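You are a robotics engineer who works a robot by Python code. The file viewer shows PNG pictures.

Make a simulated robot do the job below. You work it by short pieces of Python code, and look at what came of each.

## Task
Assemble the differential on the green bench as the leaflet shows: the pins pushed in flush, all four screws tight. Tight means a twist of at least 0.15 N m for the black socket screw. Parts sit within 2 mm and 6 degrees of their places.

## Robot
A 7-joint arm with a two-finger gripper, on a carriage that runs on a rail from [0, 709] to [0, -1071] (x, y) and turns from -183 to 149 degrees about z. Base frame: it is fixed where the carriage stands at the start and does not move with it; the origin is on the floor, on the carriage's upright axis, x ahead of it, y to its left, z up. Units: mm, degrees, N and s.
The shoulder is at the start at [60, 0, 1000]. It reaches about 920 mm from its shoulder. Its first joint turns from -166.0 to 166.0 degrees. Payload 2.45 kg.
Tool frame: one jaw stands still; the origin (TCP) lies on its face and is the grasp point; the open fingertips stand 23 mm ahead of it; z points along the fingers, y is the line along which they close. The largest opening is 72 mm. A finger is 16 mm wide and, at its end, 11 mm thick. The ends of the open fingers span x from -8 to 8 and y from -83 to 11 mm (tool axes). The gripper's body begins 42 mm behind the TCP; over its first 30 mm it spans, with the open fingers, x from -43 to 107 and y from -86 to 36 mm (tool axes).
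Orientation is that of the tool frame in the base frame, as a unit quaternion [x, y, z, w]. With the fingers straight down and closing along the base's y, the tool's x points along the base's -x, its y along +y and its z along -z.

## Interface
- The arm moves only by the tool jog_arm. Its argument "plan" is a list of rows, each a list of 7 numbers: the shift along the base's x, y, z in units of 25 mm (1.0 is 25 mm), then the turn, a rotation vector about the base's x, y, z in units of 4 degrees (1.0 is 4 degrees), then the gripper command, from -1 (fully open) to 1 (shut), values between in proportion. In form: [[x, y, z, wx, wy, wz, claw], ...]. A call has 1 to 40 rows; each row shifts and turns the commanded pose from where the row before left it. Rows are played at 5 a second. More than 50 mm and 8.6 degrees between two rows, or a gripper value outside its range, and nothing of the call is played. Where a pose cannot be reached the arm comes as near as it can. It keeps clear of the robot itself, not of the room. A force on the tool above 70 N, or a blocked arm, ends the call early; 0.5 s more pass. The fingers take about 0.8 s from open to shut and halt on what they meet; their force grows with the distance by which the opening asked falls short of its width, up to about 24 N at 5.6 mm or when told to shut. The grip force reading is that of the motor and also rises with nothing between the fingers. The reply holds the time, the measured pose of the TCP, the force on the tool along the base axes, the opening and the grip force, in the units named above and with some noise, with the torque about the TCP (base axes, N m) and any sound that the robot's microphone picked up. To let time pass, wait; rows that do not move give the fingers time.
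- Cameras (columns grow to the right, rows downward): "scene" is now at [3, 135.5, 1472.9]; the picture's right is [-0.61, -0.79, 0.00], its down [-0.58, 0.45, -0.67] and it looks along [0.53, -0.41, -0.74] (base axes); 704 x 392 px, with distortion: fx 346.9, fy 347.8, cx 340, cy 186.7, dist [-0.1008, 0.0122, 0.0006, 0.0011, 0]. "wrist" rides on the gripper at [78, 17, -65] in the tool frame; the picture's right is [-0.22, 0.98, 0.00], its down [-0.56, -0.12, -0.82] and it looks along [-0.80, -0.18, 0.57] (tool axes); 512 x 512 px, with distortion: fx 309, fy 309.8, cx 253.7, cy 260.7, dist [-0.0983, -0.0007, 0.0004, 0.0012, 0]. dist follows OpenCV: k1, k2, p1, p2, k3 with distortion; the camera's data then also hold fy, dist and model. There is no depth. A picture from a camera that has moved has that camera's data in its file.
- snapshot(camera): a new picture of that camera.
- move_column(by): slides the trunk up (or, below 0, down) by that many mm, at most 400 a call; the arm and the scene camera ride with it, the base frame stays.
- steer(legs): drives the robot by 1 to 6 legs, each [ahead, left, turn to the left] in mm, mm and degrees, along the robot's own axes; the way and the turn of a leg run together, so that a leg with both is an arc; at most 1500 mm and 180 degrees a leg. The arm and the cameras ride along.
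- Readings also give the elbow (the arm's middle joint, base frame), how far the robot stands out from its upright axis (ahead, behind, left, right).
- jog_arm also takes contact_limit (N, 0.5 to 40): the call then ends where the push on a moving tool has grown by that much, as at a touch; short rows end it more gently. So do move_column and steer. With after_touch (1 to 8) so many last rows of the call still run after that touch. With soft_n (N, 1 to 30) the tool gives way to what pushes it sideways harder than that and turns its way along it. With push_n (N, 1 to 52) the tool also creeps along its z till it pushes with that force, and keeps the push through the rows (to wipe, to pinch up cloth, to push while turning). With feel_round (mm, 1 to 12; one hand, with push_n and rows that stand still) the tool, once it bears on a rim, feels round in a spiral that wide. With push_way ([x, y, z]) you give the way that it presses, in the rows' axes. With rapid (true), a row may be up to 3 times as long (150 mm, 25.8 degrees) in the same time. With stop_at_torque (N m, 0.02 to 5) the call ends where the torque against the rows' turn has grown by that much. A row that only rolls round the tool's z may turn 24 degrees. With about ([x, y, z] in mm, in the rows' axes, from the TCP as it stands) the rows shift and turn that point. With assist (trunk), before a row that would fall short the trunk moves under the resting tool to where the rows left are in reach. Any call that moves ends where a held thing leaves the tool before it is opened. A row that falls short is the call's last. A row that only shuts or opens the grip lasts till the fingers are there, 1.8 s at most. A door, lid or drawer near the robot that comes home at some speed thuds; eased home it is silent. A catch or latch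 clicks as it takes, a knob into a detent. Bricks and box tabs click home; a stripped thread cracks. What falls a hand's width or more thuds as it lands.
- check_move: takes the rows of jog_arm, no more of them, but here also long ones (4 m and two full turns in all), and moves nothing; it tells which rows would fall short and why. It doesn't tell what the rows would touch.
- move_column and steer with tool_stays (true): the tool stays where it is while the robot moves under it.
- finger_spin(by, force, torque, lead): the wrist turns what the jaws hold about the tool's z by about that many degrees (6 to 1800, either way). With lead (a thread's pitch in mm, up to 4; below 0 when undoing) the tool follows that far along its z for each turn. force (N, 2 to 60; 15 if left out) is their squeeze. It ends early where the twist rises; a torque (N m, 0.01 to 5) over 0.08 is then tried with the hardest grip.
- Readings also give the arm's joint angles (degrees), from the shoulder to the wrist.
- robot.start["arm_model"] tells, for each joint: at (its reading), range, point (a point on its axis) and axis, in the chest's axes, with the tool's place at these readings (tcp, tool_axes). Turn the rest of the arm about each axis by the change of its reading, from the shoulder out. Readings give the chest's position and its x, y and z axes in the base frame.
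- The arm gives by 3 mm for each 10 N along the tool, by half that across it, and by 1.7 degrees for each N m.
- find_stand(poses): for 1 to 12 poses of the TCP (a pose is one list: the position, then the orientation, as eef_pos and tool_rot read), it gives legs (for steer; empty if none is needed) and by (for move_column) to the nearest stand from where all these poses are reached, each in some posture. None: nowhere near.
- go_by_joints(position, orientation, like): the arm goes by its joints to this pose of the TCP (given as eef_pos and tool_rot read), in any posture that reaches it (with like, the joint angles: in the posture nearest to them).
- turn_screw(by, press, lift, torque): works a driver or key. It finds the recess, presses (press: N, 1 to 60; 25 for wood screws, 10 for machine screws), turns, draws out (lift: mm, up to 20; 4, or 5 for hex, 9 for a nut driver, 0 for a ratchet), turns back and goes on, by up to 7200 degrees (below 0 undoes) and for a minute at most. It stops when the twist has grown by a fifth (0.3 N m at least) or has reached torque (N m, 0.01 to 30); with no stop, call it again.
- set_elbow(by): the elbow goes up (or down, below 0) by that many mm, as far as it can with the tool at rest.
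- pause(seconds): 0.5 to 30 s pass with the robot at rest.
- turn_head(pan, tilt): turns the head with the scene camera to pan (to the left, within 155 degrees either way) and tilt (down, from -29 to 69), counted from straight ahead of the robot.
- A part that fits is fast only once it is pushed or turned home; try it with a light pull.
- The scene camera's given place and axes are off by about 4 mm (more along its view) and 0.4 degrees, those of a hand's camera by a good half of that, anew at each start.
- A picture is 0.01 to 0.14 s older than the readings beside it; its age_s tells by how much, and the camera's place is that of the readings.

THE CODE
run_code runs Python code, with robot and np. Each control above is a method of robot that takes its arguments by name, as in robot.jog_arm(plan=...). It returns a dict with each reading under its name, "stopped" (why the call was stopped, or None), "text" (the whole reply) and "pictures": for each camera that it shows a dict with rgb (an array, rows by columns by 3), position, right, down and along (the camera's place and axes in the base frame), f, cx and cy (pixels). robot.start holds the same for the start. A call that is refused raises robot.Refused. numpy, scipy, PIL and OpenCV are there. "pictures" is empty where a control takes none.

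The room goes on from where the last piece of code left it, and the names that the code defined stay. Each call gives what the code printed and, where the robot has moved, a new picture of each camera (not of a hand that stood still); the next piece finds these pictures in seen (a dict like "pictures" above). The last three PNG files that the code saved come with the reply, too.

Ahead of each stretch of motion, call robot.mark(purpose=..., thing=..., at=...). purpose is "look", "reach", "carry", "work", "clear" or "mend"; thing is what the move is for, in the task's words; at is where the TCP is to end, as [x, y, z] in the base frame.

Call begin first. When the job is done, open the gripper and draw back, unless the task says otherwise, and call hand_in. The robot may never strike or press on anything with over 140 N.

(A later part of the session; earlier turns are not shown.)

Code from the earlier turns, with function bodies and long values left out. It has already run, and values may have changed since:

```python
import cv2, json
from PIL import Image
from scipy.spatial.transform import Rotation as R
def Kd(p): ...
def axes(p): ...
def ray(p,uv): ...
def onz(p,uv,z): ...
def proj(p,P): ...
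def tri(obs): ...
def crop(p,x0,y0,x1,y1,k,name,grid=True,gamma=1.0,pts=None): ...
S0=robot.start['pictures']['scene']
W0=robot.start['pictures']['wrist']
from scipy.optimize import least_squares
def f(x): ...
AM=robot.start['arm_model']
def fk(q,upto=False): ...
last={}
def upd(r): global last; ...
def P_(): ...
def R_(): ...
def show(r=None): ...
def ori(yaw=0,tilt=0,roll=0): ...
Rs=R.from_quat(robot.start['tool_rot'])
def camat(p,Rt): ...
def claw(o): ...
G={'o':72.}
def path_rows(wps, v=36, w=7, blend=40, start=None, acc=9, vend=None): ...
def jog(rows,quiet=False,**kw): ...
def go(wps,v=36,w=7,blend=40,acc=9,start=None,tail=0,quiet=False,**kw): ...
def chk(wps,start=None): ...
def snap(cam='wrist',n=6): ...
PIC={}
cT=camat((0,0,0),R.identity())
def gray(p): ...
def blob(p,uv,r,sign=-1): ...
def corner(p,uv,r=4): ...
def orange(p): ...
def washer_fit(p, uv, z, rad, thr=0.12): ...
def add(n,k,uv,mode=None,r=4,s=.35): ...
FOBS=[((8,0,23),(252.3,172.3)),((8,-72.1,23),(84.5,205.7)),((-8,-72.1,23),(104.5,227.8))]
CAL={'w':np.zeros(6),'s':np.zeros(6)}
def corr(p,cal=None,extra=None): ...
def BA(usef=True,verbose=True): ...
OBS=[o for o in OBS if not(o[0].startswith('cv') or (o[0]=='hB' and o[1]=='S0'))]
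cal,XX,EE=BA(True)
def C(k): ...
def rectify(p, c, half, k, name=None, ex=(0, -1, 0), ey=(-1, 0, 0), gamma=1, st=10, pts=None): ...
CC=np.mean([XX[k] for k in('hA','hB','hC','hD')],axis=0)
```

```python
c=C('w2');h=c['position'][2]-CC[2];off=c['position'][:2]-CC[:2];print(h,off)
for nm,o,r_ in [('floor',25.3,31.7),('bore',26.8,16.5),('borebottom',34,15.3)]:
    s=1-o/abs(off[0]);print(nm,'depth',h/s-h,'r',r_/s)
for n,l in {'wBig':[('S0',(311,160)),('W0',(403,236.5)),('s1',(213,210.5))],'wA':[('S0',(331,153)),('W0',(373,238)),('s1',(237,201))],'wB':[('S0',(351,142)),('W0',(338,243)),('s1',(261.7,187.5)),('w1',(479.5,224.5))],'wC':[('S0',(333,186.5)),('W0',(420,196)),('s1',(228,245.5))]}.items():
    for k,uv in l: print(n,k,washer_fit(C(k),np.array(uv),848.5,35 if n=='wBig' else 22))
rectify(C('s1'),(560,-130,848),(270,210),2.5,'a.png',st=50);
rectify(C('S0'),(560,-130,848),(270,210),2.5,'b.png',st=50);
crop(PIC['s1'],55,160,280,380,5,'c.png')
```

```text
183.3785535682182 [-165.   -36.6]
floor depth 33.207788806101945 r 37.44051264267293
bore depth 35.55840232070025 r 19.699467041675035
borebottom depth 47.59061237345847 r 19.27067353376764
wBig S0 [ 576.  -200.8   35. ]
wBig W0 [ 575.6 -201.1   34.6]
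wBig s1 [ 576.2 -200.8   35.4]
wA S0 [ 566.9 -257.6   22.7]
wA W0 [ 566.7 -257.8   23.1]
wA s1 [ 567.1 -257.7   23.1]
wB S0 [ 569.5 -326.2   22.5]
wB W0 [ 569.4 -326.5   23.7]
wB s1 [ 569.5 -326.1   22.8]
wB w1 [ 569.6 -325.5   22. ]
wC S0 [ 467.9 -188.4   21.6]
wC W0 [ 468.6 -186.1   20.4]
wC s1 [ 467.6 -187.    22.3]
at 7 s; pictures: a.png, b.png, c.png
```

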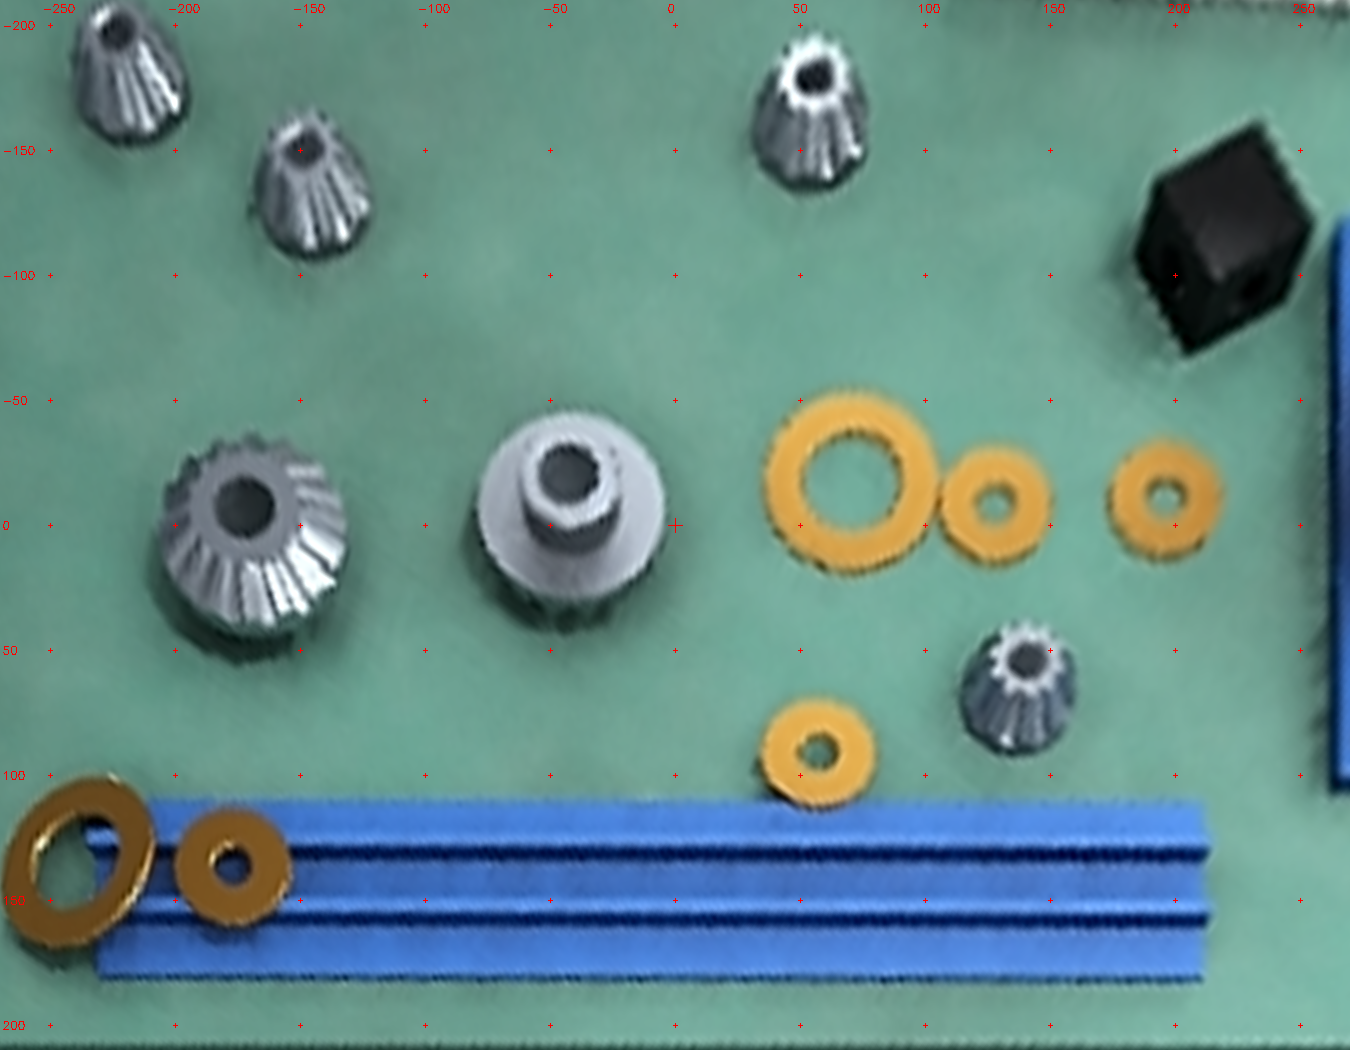

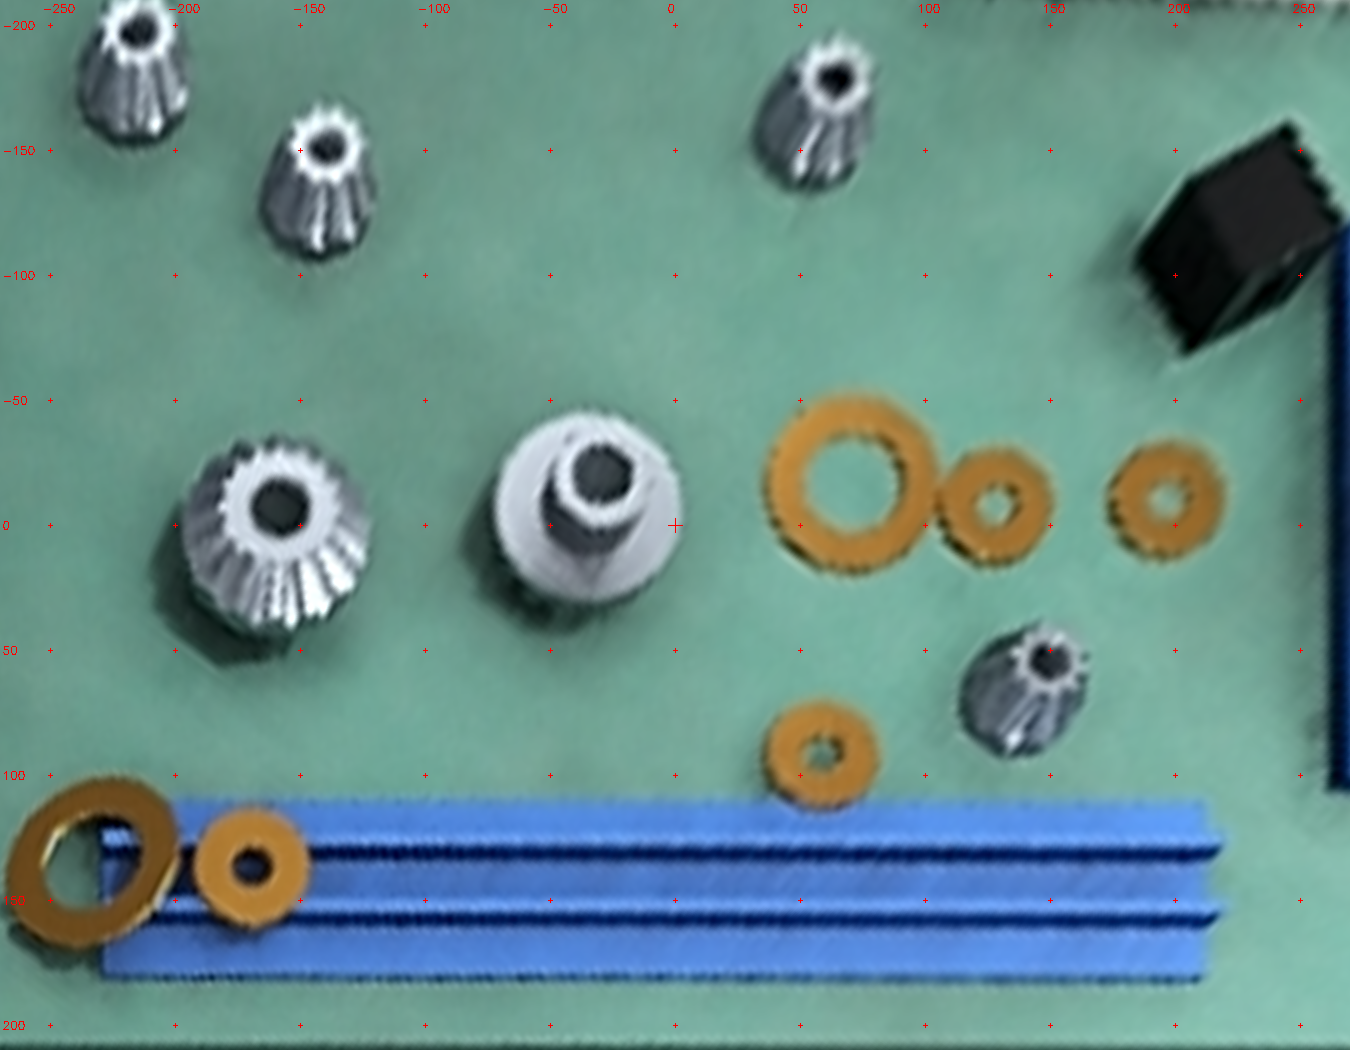

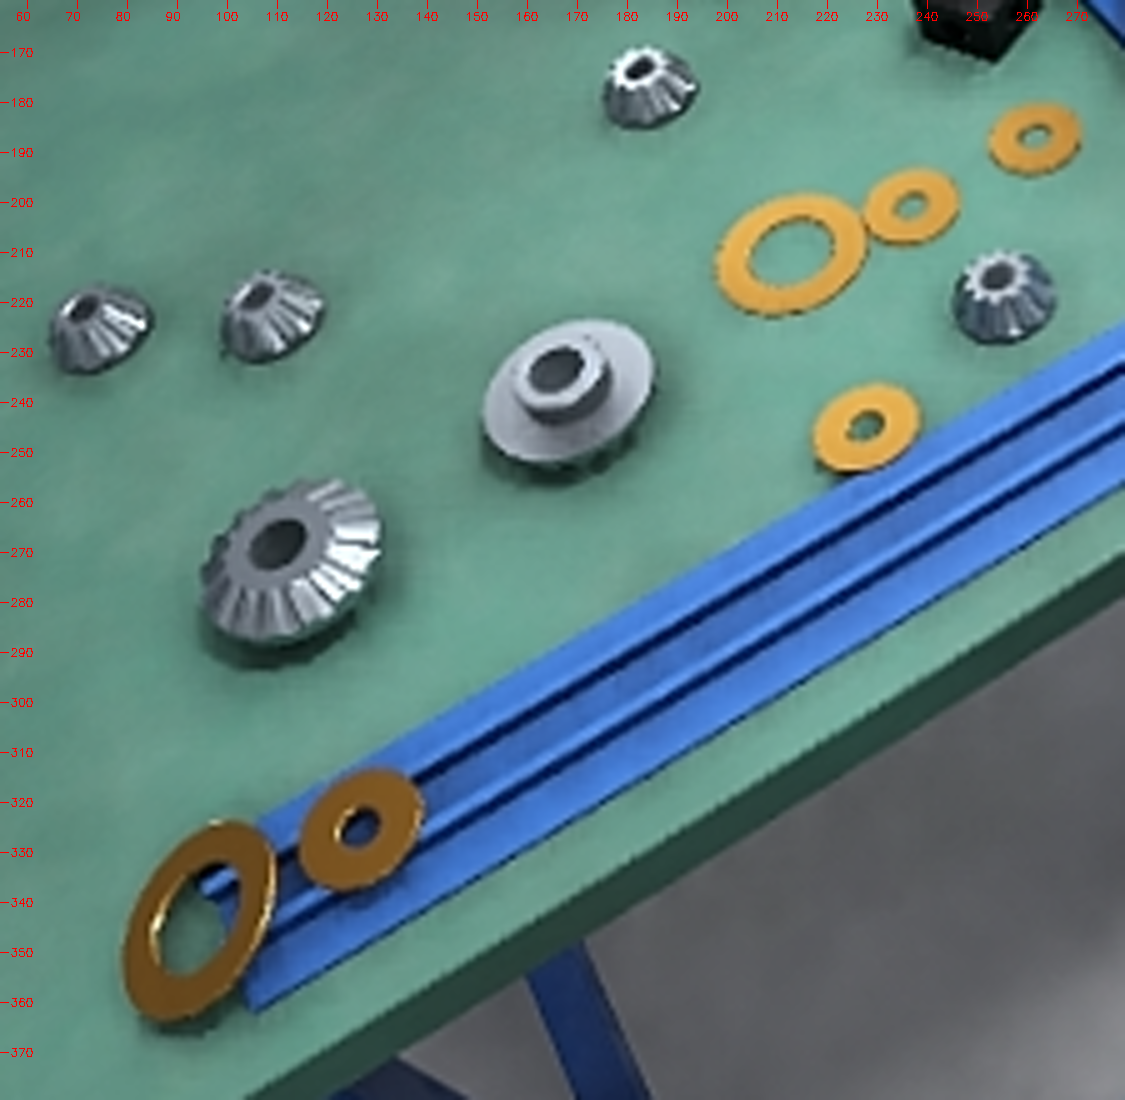

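```python
def contour_pts(img,thr,box,k=4):
    x0,y0,x1,y1=[int(t) for t in box];x0=max(x0,0);y0=max(y0,0)
    o=cv2.resize(img[y0:y1,x0:x1],None,fx=k,fy=k,interpolation=cv2.INTER_CUBIC)
    cs,_=cv2.findContours((o>thr).astype(np.uint8),cv2.RETR_LIST,cv2.CHAIN_APPROX_NONE)
    pts=np.vstack([c[:,0] for c in cs if len(c)>20]).astype(float)
    m=(pts[:,0]>1)&(pts[:,1]>1)&(pts[:,0]<o.shape[1]-2)&(pts[:,1]<o.shape[0]-2)
    return (pts[m]+.5)/k-.5+[x0,y0]
def basis(n):
    n=np.array(n,float)/np.linalg.norm(n);a=np.cross(n,[0,1,0] if abs(n[1])<.9 else [1,0,0]);a/=np.linalg.norm(a);return a,np.cross(n,a),n
def circ(c,n,r,N=72,t0=0,t1=360):
    a,b,n=basis(n);t=np.radians(np.linspace(t0,t1,N,endpoint=False));return np.array(c)+r*(np.cos(t)[:,None]*a+np.sin(t)[:,None]*b)
def radial(p,rays,c,n):
    o=p['position'];X=o+rays*((np.dot(c-o,n))/(rays@n))[:,None];return np.linalg.norm(X-c,axis=1)
def ring_fit(views,c0,n0,Ro,Ri,th,free=(),tol=(4,2,1.2),prior=None):
    # views: (cam,pts). silhouette of a thick ring; c is the mid-plane centre
    a,b,n0=basis(n0);x=np.r_[c0,0,0,Ro,Ri,th].astype(float);x0=x.copy()
    rs=[(p,np.atleast_2d(ray(p,pts))) for p,pts in views]
    sig=np.array([50,50,50,.6,.6,.02,.02,.02]) if prior is None else np.array(prior,float)
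    for f in free: sig[{'Ro':5,'Ri':6,'th':7}[f]]=3
    def dd(x):
        n=n0+x[3]*a+x[4]*b;n/=np.linalg.norm(n);out=[]
        for p,v in rs:
            r=np.array([radial(p,v,x[:3]+s*n*x[7]/2,n) for s in(-1,0,1)])
            do=r.min(0)-x[5];di=r.max(0)-x[6];out.append(np.where(abs(do)<abs(di),do,di))
        return np.concatenate(out)
    for t in tol:
        m=abs(dd(x))<t
        x=least_squares(lambda x:np.r_[dd(x)[m]/.3/np.sqrt(8),(x-x0)/sig],x,loss='soft_l1').x
    n=n0+x[3]*a+x[4]*b;n/=np.linalg.norm(n)
    print('ring c',np.round(x[:3],2).tolist(),'n',np.round(n,3).tolist(),'Ro,Ri,th',np.round(x[5:],2).tolist(),'rms',round(float(np.std(dd(x)[m])),2),m.sum(),len(m))
    return x[:3],n,x[5:]
v=[(C('s1'),contour_pts(orange(PIC['s1']),.1,(75,318,113,370))),(C('S0'),contour_pts(orange(PIC['S0']),.1,(212,244,247,284)))]
c0=tri([(C('s1'),(94.5,343.5)),(C('S0'),(231,263.5))])[0];print(c0)
cW2,nW2,_=ring_fit(v,c0,(-.2,.3,1),35,20.5,3,tol=(8,4,2))
crop(PIC['s1'],70,305,145,375,12,'a.png',pts=proj(C('s1'),np.vstack([circ(cW2+nW2*1.5,nW2,35),circ(cW2+nW2*1.5,nW2,20.5)])))
print('rib end',tri([(C('s1'),(95,336.3)),(C('S0'),(230.3,257.3))]))
for n,a,b in [('smW',(126.5,325),(258.5,247.7)),('sideA',(110,268.2),(233.4,203.2)),('sideB',(166,233.5),(278,176)),('P1',(71.5,221),(182.7,168.2)),('P2',(106,218.2),(216.3,165.8)),('P3',(182.5,173),(278,129.5)),('P4',(254,214.5),(352.2,161.2))]:
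    print(n,tri([(C('s1'),a),(C('S0'),b)]))
LIM=np.array(AM['range'])
def ik(p,Rt,q0,chest,wn=.02):
    Rm=Rt.as_matrix();q0=np.clip(np.array(q0,float),LIM[:,0]+.1,LIM[:,1]-.1)
    def f(q):
        T,A=fk(q);return np.r_[T+chest-p,np.degrees(R.from_matrix(A@Rm.T).as_rotvec())*3,wn*(q-q0),wn*.3*q[2]]
    r=least_squares(f,q0,bounds=(LIM[:,0],LIM[:,1]));return r.x,np.linalg.norm(r.fun[:6])
print(fk(last['joint angles'])[0]+last['chest position'],last['eef_pos'])
```

```text
[414.9 103.4 862.1]
ring c [416.67, 104.34, 859.72] n [0.116, 0.289, 0.95] Ro,Ri,th [34.54, 20.48, 3.0] rms 0.67 1126 1155
rib end (array([426.5,  98.4, 864.6]), [[-0.1, -0.2], [0.1, 0.2]])
smW (array([411.7,  41.5, 865.8]), [[0.1, 0.1], [-0.0, -0.1]])
sideA (array([538.7,  32.9, 879.7]), [[0.1, 0.1], [-0.0, -0.1]])
sideB (array([552.6, -90.3, 877.1]), [[0.1, 0.2], [-0.1, -0.2]])
P1 (array([732.9,  84.6, 868.8]), [[0.0, -0.0], [0.0, -0.0]])
P2 (array([687.3,  12.1, 869.2]), [[0.2, 0.3], [-0.1, -0.3]])
P3 (array([ 714.9, -184.7,  868.8]), [[0.1, 0.1], [-0.0, -0.1]])
P4 (array([ 490.1, -267.1,  868.6]), [[0.0, 0.0], [-0.0, -0.0]])
[ 623.7 -493.2 1100.8] [623.9, -492.2, 1099.8]
at 7 s; pictures: a.png
```

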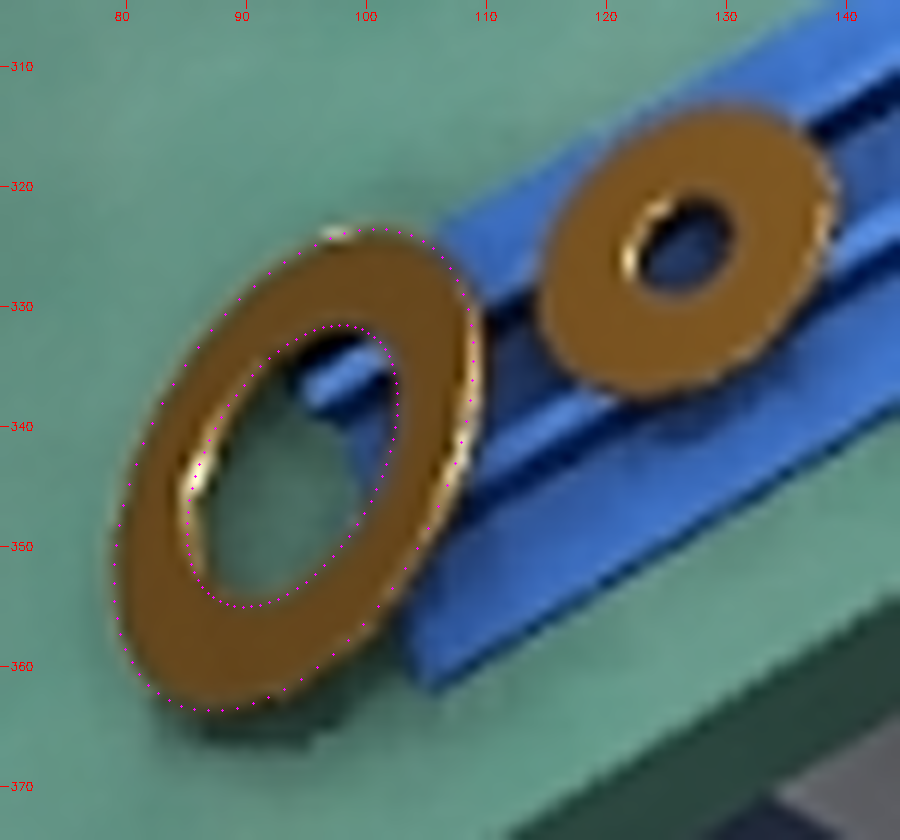

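```python
def unit(v): v=np.array(v,float);return v/np.linalg.norm(v)
def frame(z,y):
    z=unit(z);y=np.array(y,float);y=unit(y-z*(y@z));return R.from_matrix(np.c_[np.cross(y,z),y,z])
def tcp_for(Rt,pt_tool,pt_world): return np.array(pt_world,float)-Rt.apply(pt_tool)
def chest(): return np.array(last['chest position'])
def Q(): return np.array(last['joint angles'])
Rg=frame(-nW2,(-.7,.7,0))
pg=tcp_for(Rg,(0,-37,20.5),cW2);pre=pg+nW2*40
print(pg,pre)
wps=[((540,-200,1030),ori(15,5),50),(pre+[10,-15,45],Rg,30),(pre,Rg,30)]
print(chk(wps),ik(pre,Rg,Q(),chest()))
robot.mark(purpose='reach',thing='big washer',at=pg.tolist())
r=go(wps,tail=1)
PIC['w4']=snap();PIC['s4']=snap('scene')
print('err',P_()-pre,np.degrees((R_()*Rg.inv()).as_rotvec()))
```

```text
[392.2 135.3 874.9] [396.8 146.8 912.9]
every row is in reach (array([-37.3,  48.4,  27. ,  82.7, -49. ,  86.6,  -0.9]), np.float64(0.015839063402603694))
t 12.6 pos [398.8, 144.3, 913.0] z [-0.113, -0.295, -0.949] y [-0.725, 0.677, -0.124] F [0.9, -0.6, 1.1] T [0.0, 0.03, -0.02] open 30.5 gf 0.2 stop None
   q [-33.6, 50.0, 33.5, 82.7, -54.7, 89.2, 1.8] elbow [324.4, -72.1, 1233.8] sound None
err [ 2.  -2.5  0.1] [-0.4 -0.2 -0.1]
at 13 s; pictures: scene, wrist
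```

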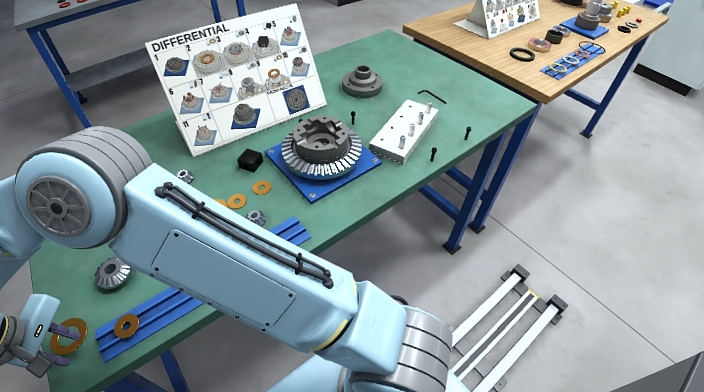

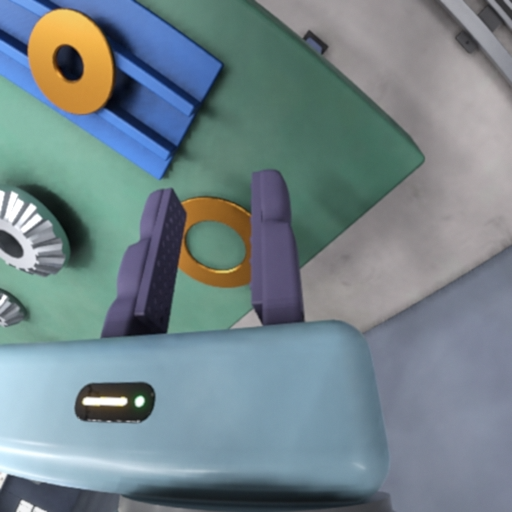

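```python
print(last['text'])
v=[(C(PIC['w4']),contour_pts(orange(PIC['w4']),.15,(183,190,250,292))),(C(PIC['s4']),contour_pts(orange(PIC['s4']),.1,(45,312,92,358)))]
c0=onz(v[0][0],(216,243),848);print(c0)
cW2,nW2,_=ring_fit(v,c0,(0,0,1),35,20.5,3,free=('Ro','Ri','th'),tol=(4,2,1))
crop(PIC['w4'],150,160,290,300,8,'a.png',pts=proj(v[0][0],np.vstack([circ(cW2+nW2*1.5,nW2,35),circ(cW2+nW2*1.5,nW2,20.5)])))
crop(PIC['w4'],0,0,240,340,4,'b.png')
v=[(C(PIC['w4']),contour_pts(orange(PIC['w4']),.15,(20,0,125,120))),(C(PIC['s4']),contour_pts(orange(PIC['s4']),.1,(112,310,142,340))),(C('S0'),contour_pts(orange(PIC['S0']),.1,(246,236,272,260)))]
ring_fit(v,(411.7,41.5,865),(0,0,1),22,7,3,free=('Ro','Ri','th'),tol=(4,2,1))
crop(PIC['s4'],0,240,160,392,7,'c.png')
```

```text
time: 12.6
eef_pos: [398.8, 144.3, 913.0]
tool_rot: [-0.385, 0.909, -0.115, -0.111]
ft_force: [0.9, -0.6, 1.1]
torque: [0.0, 0.03, -0.02]
opening: 30.5
grasp_force: 0.2
joint angles: [-33.6, 50.0, 33.5, 82.7, -54.7, 89.2, 1.8]
elbow: [324.4, -72.1, 1233.8]
joints allow a turn about the tool's z of: [290.0, -180.0]
trunk travel left (down, up): [-483.0, 107.0]
robot x, y, heading: [-1.1, -276.4, 0.0]
stands out: [481.0, 228.0, 1196.0, 1004.0]
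chest position: [-0.2, -275.9, 999.6]
chest axes: [[1.0, 0.0, 0.0], [0.0, 1.0, -0.0001], [0.0, 0.0001, 1.0]]
head pan, tilt: [-37.9, 47.7]
[464.4 147.4 848. ]
ring c [467.16, 148.19, 848.2] n [0.001, 0.01, 1.0] Ro,Ri,th [35.14, 19.78, 1.24] rms 0.27 1350 1852
ring c [411.38, 42.66, 863.67] n [0.018, 0.026, 0.999] Ro,Ri,th [22.6, 6.89, 0.84] rms 0.36 1928 2100
at 13 s; pictures: a.png, b.png, c.png
```

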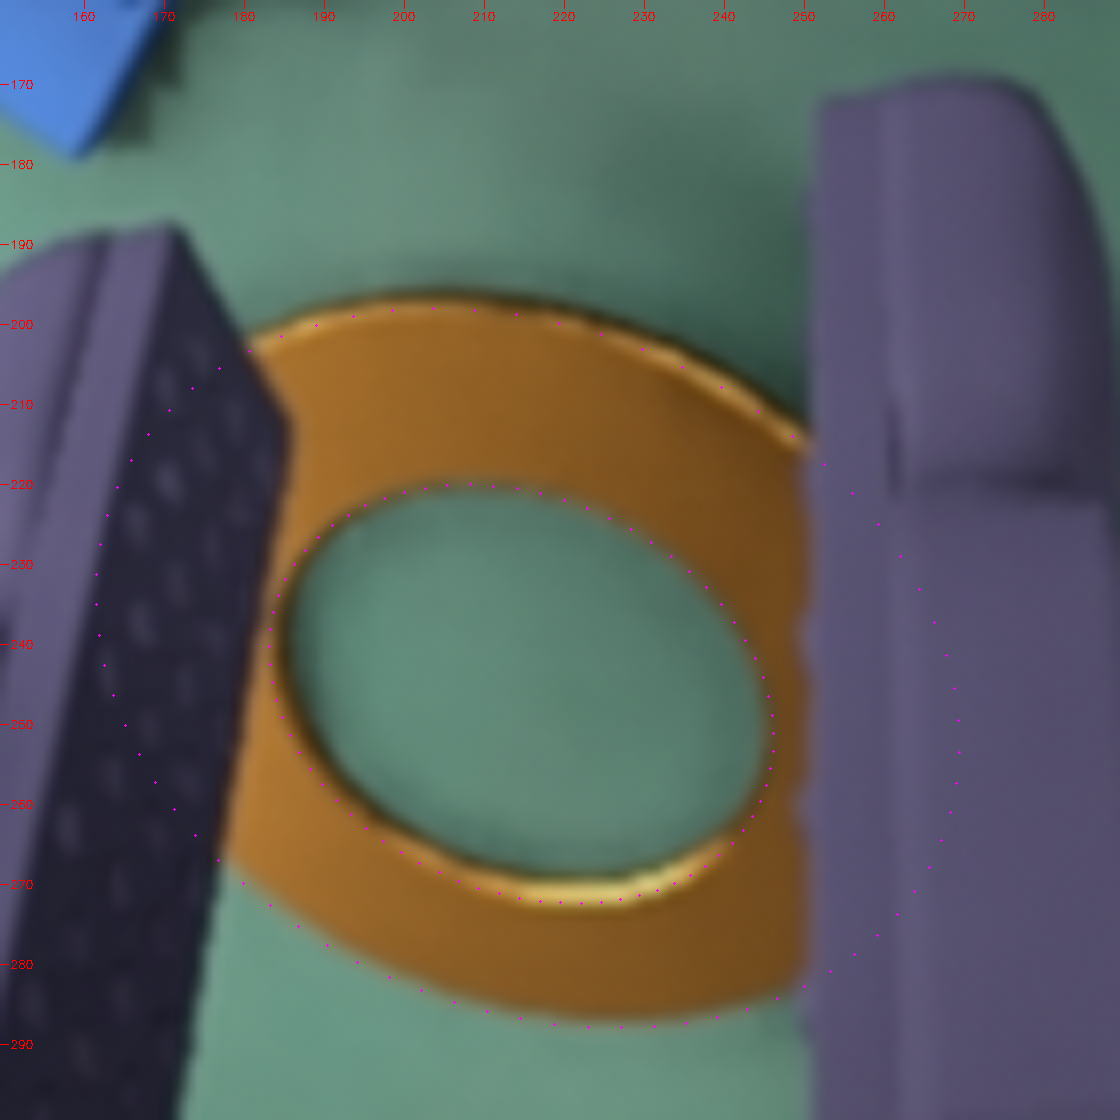

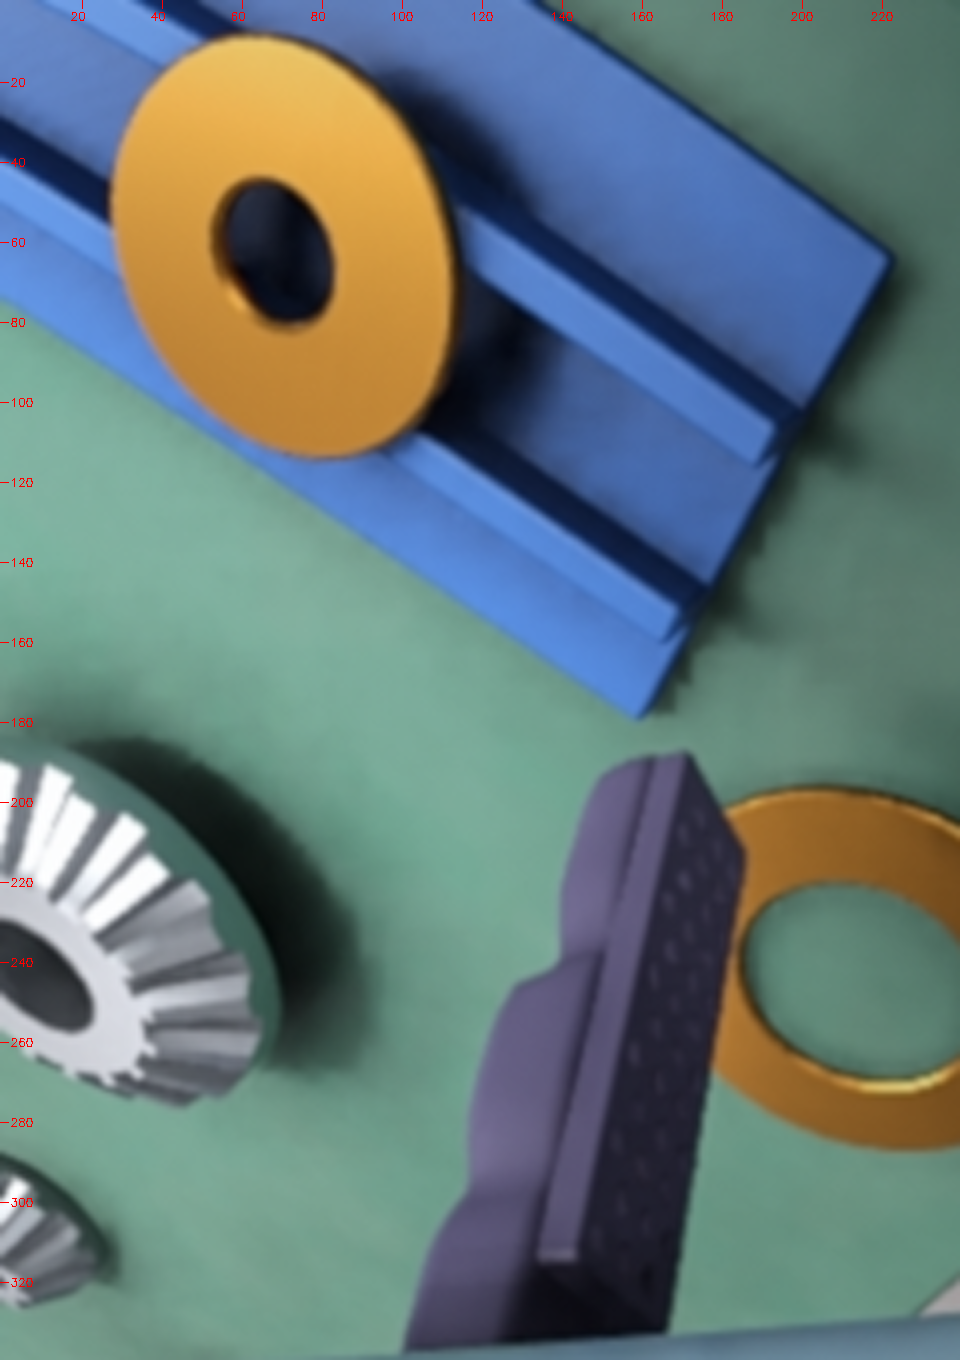

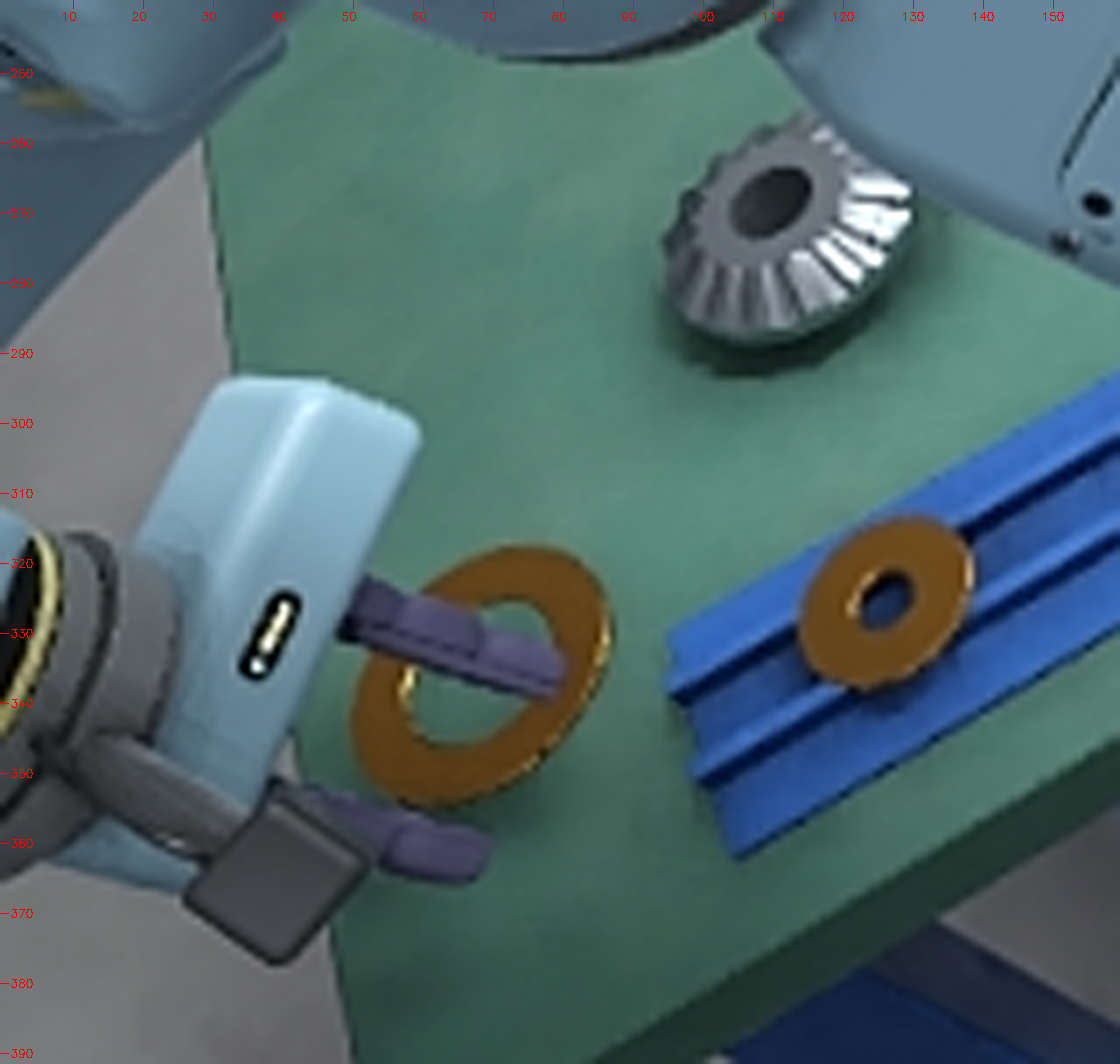

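```python
Rg=ori(47,0)
pg=tcp_for(Rg,(0,-37.5,23),(cW2[0],cW2[1],846.5))
robot.mark(purpose='reach',thing='big washer',at=pg.tolist())
r=go([(pg+[0,0,30],Rg,26),(pg+[0,0,9],Rg,26)],v=20,tail=1)
def toolcam(p):
    q=corr(dict(cT,rgb=p['rgb']));return q
def see_ring(p,c_tool,n_tool,Ro,Ri,th,free=(),thr=.15,tol=(3,1.5,.8),name='a.png',prior=None,k=5):
    q=toolcam(p);uv=proj(q,circ(c_tool,n_tool,Ro+6));box=(uv[:,0].min(),uv[:,1].min(),uv[:,0].max(),uv[:,1].max())
    c,n,d=ring_fit([(q,contour_pts(orange(p),thr,box))],np.array(c_tool,float),n_tool,Ro,Ri,th,free,tol,prior)
    if name:
        s=np.sign(n@(q['position']-c));crop(p,*box,k,name,pts=proj(q,np.vstack([circ(c+s*n*d[2]/2,n,d[0]),circ(c+s*n*d[2]/2,n,d[1]),circ(c-s*n*d[2]/2,n,d[0])])))
    return c,n,d
def totool(X,p=None): return (R_() if p is None else p['R']).inv().apply(np.array(X,float)-(P_() if p is None else p['tcp']))
def toworld(x,p=None): return (R_() if p is None else p['R']).apply(x)+(P_() if p is None else p['tcp'])
PIC['w5']=snap()
ct=totool(cW2);print(ct)
c,n,d=see_ring(PIC['w5'],ct,R_().inv().apply([0,0,1]),35,20,2,free=('Ri','th'));print(toworld(c))
```

```text
t 14.0 pos [440.2, 172.9, 878.8] z [-0.0, -0.004, -1.0] y [-0.73, 0.683, -0.003] F [0.0, -0.5, 0.1] T [0.0, -0.02, -0.01] open 26.5 gf 0.0 stop None
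   q [-28.5, 52.2, 36.4, 85.3, -52.6, 63.9, 10.9] elbow [348.1, -91.9, 1222.4] sound None
[ -0.5 -36.5  30.7]
ring c [-0.96, -36.19, 28.69] n [0.008, 0.002, -1.0] Ro,Ri,th [35.0, 19.64, 1.15] rms 0.18 2199 2540
[467.3 148.8 850.2]
at 14 s; pictures: scene, wrist, a.png
```

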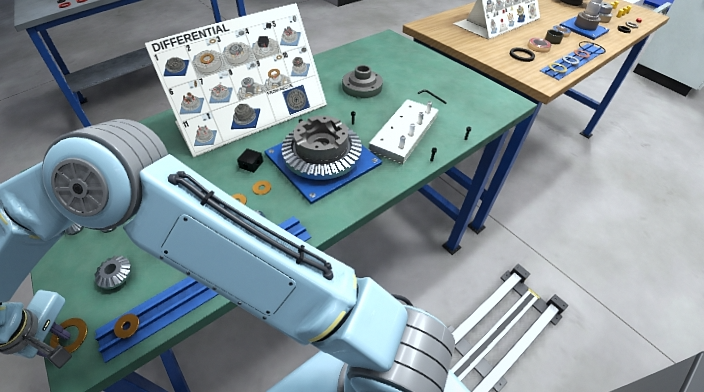

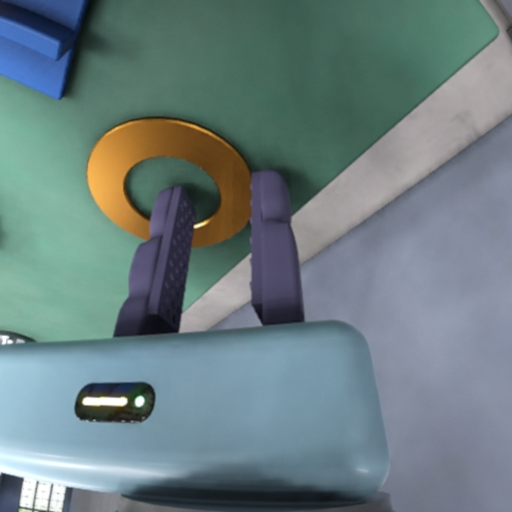

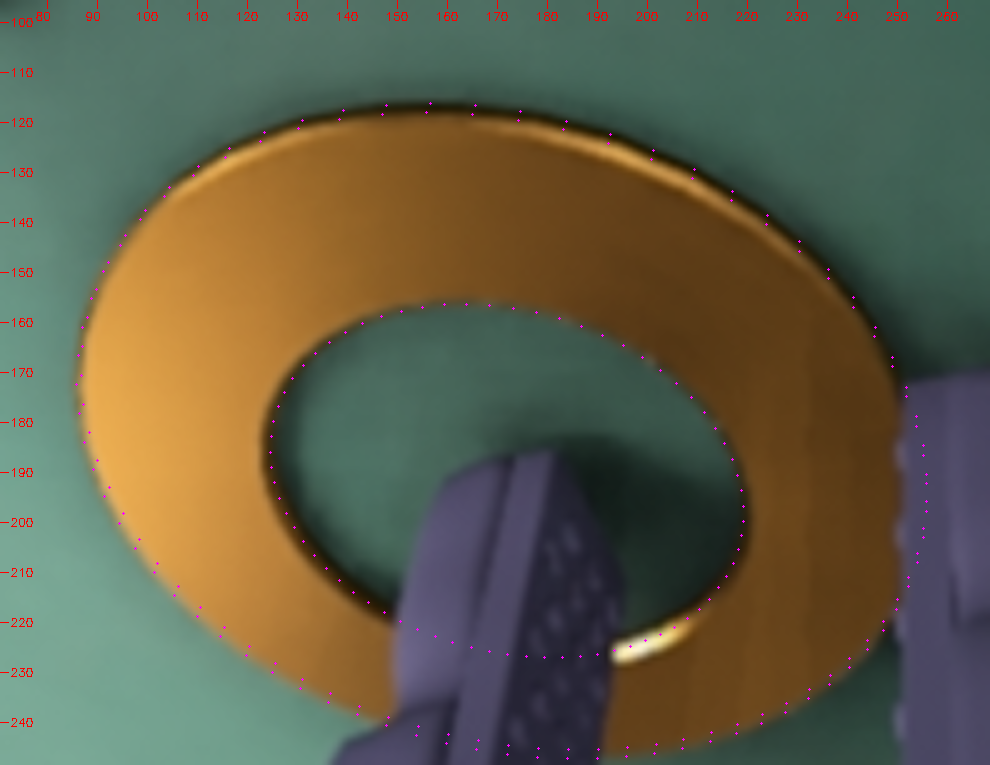

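```python
def rel(dp,drot=(0,0,0),n=1,o=None):
    o=G['o'] if o is None else o
    return [[float(x) for x in list(np.array(dp,float)/25/n)+list(np.array(drot,float)/4/n)+[claw(o)]] for i in range(n)]
def still(n,o=None): return rel((0,0,0),n=n,o=o)
sh=R_().apply([-.8,1.3,0])
r=jog(rel(sh+[0,0,-3],n=2)+rel((0,0,-9),n=9),contact_limit=3)
print(r['text'])
```

```text
t 15.8 pos [439.7, 175.6, 873.2] z [-0.0, -0.004, -1.0] y [-0.73, 0.683, -0.003] F [-0.7, -1.1, 0.4] T [0.03, -0.02, 0.0] open 26.5 gf 0.0 stop stopped in row 6: the force on the tool changed by as much as was asked; the commanded pose now lies on the row's line, as far along as the tool got
   q [-29.0, 52.7, 36.1, 85.0, -52.7, 63.6, 11.3] elbow [347.8, -92.3, 1223.3] sound None
time: 15.8
eef_pos: [439.7, 175.6, 873.2]
tool_rot: [-0.398, 0.917, -0.002, -0.001]
ft_force: [-0.7, -1.1, 0.4]
torque: [0.03, -0.02, 0.0]
opening: 26.5
grasp_force: 0.0
joint angles: [-29.0, 52.7, 36.1, 85.0, -52.7, 63.6, 11.3]
elbow: [347.8, -92.3, 1223.3]
joints allow a turn about the tool's z of: [280.0, -190.0]
trunk travel left (down, up): [-482.0, 108.0]
robot x, y, heading: [-1.1, -276.4, 0.0]
stands out: [511.0, 228.0, 1196.0, 1004.0]
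chest position: [-0.2, -276.0, 999.6]
chest axes: [[1.0, 0.0, 0.0], [0.0, 1.0, 0.0], [0.0, 0.0, 1.0]]
head pan, tilt: [-37.9, 47.7]
stopped in row 6: the force on the tool changed by as much as was asked; the commanded pose now lies on the row's line, as far along as the tool got
at 16 s; pictures: scene, wrist
```

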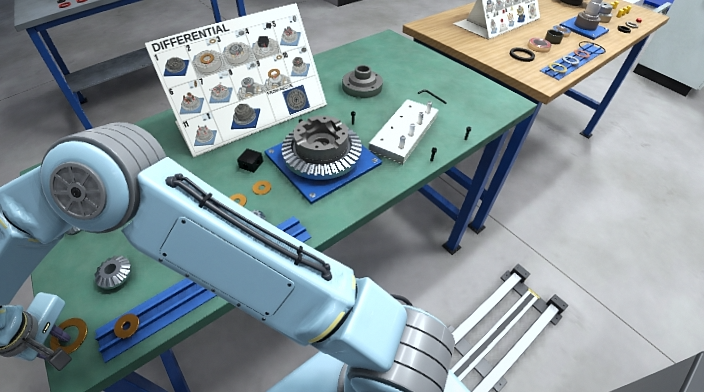

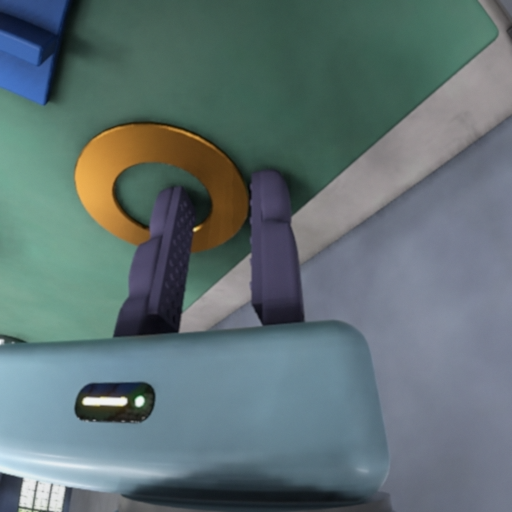

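```python
PIC['w6']=snap()
c,n,d=see_ring(PIC['w6'],(0,-38,23.5),R_().inv().apply([0,0,1]),35,20,2,free=('Ri','th'),k=6);print(toworld(c))
crop(PIC['w6'],130,150,300,260,8,'b.png',gamma=.6)
```

```text
ring c [0.74, -38.88, 24.04] n [0.006, 0.0, -1.0] Ro,Ri,th [35.0, 19.48, 0.82] rms 0.15 2321 2503
[467.6 148.4 849.3]
at 16 s; pictures: a.png, b.png
```

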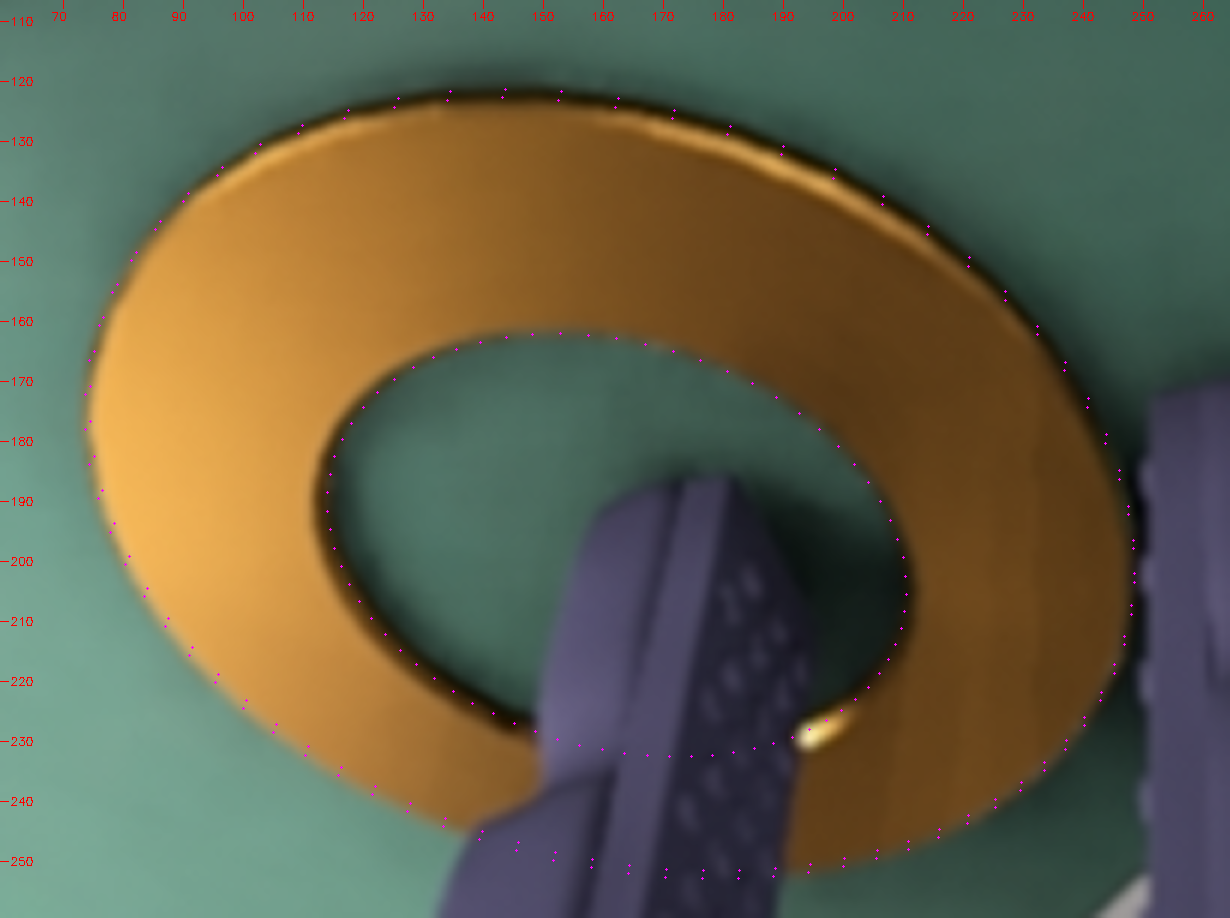

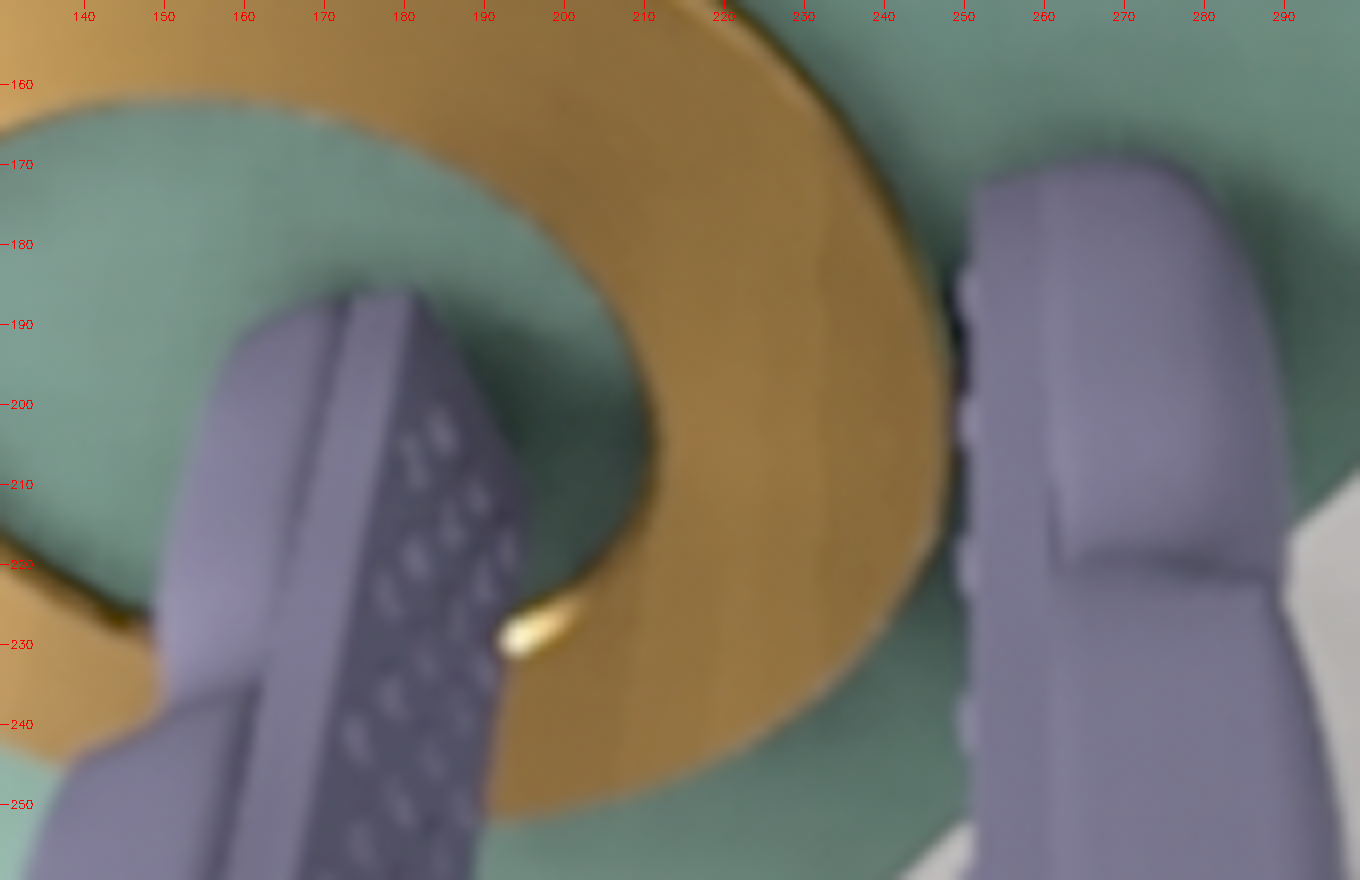

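```python
r=jog(rel(R_().apply([.6,-1.5,0])+[0,0,-.8],n=2)+still(3))
```

```text
t 16.9 pos [439.7, 175.6, 873.2] z [0.002, -0.004, -1.0] y [-0.73, 0.683, -0.004] F [0.4, -1.0, 2.6] T [0.05, -0.02, 0.01] open 26.5 gf 0.0 stop None
   q [-29.0, 52.7, 36.1, 85.0, -52.6, 63.5, 11.4] elbow [347.8, -92.3, 1223.3] sound None
at 17 s; pictures: scene, wrist
```

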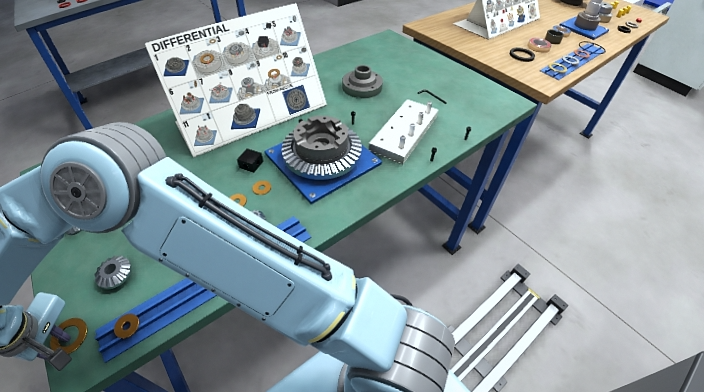

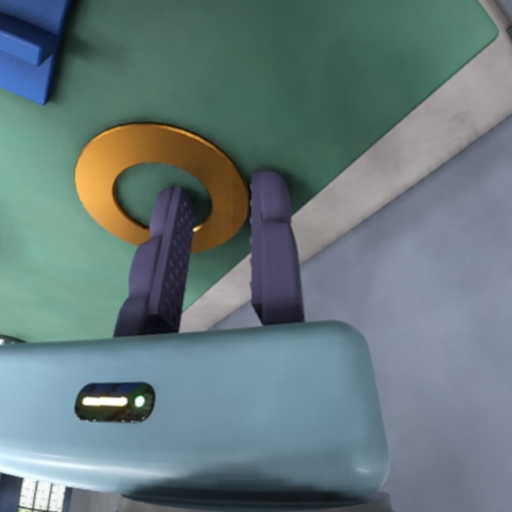

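```python
r=jog(still(1,21)+still(1,17)+still(3,12.5))
robot.mark(purpose='carry',thing='big washer',at=[563,-466,940])
r=go([(P_()+[0,-3,25],None,None)],v=12,acc=5,tail=1)
PIC['w7']=snap()
c,n,d=see_ring(PIC['w7'],(0,-35,23.5),(0,0,-1),35,19.6,1,k=6,tol=(5,3,1.5,.8))
```

```text
t 18.7 pos [439.9, 175.4, 873.2] z [0.002, 0.001, -1.0] y [-0.732, 0.682, -0.001] F [0.3, 1.0, 3.2] T [-0.03, 0.01, 0.02] open 16.0 gf 14.3 stop None
   q [-28.9, 52.7, 36.2, 85.2, -52.6, 63.1, 11.5] elbow [348.9, -92.0, 1220.9] sound None
t 19.8 pos [438.5, 170.5, 897.1] z [0.002, 0.001, -1.0] y [-0.732, 0.682, -0.001] F [-0.2, -0.4, 0.2] T [0.03, 0.03, -0.03] open 16.0 gf 13.9 stop None
   q [-28.3, 50.3, 36.8, 85.3, -51.6, 65.4, 9.7] elbow [342.2, -99.2, 1232.2] sound None
ring c [-1.82, -36.19, 24.2] n [-0.003, 0.005, -1.0] Ro,Ri,th [34.99, 19.63, 0.99] rms 0.15 2132 2494
at 20 s; pictures: scene, wrist, a.png
```

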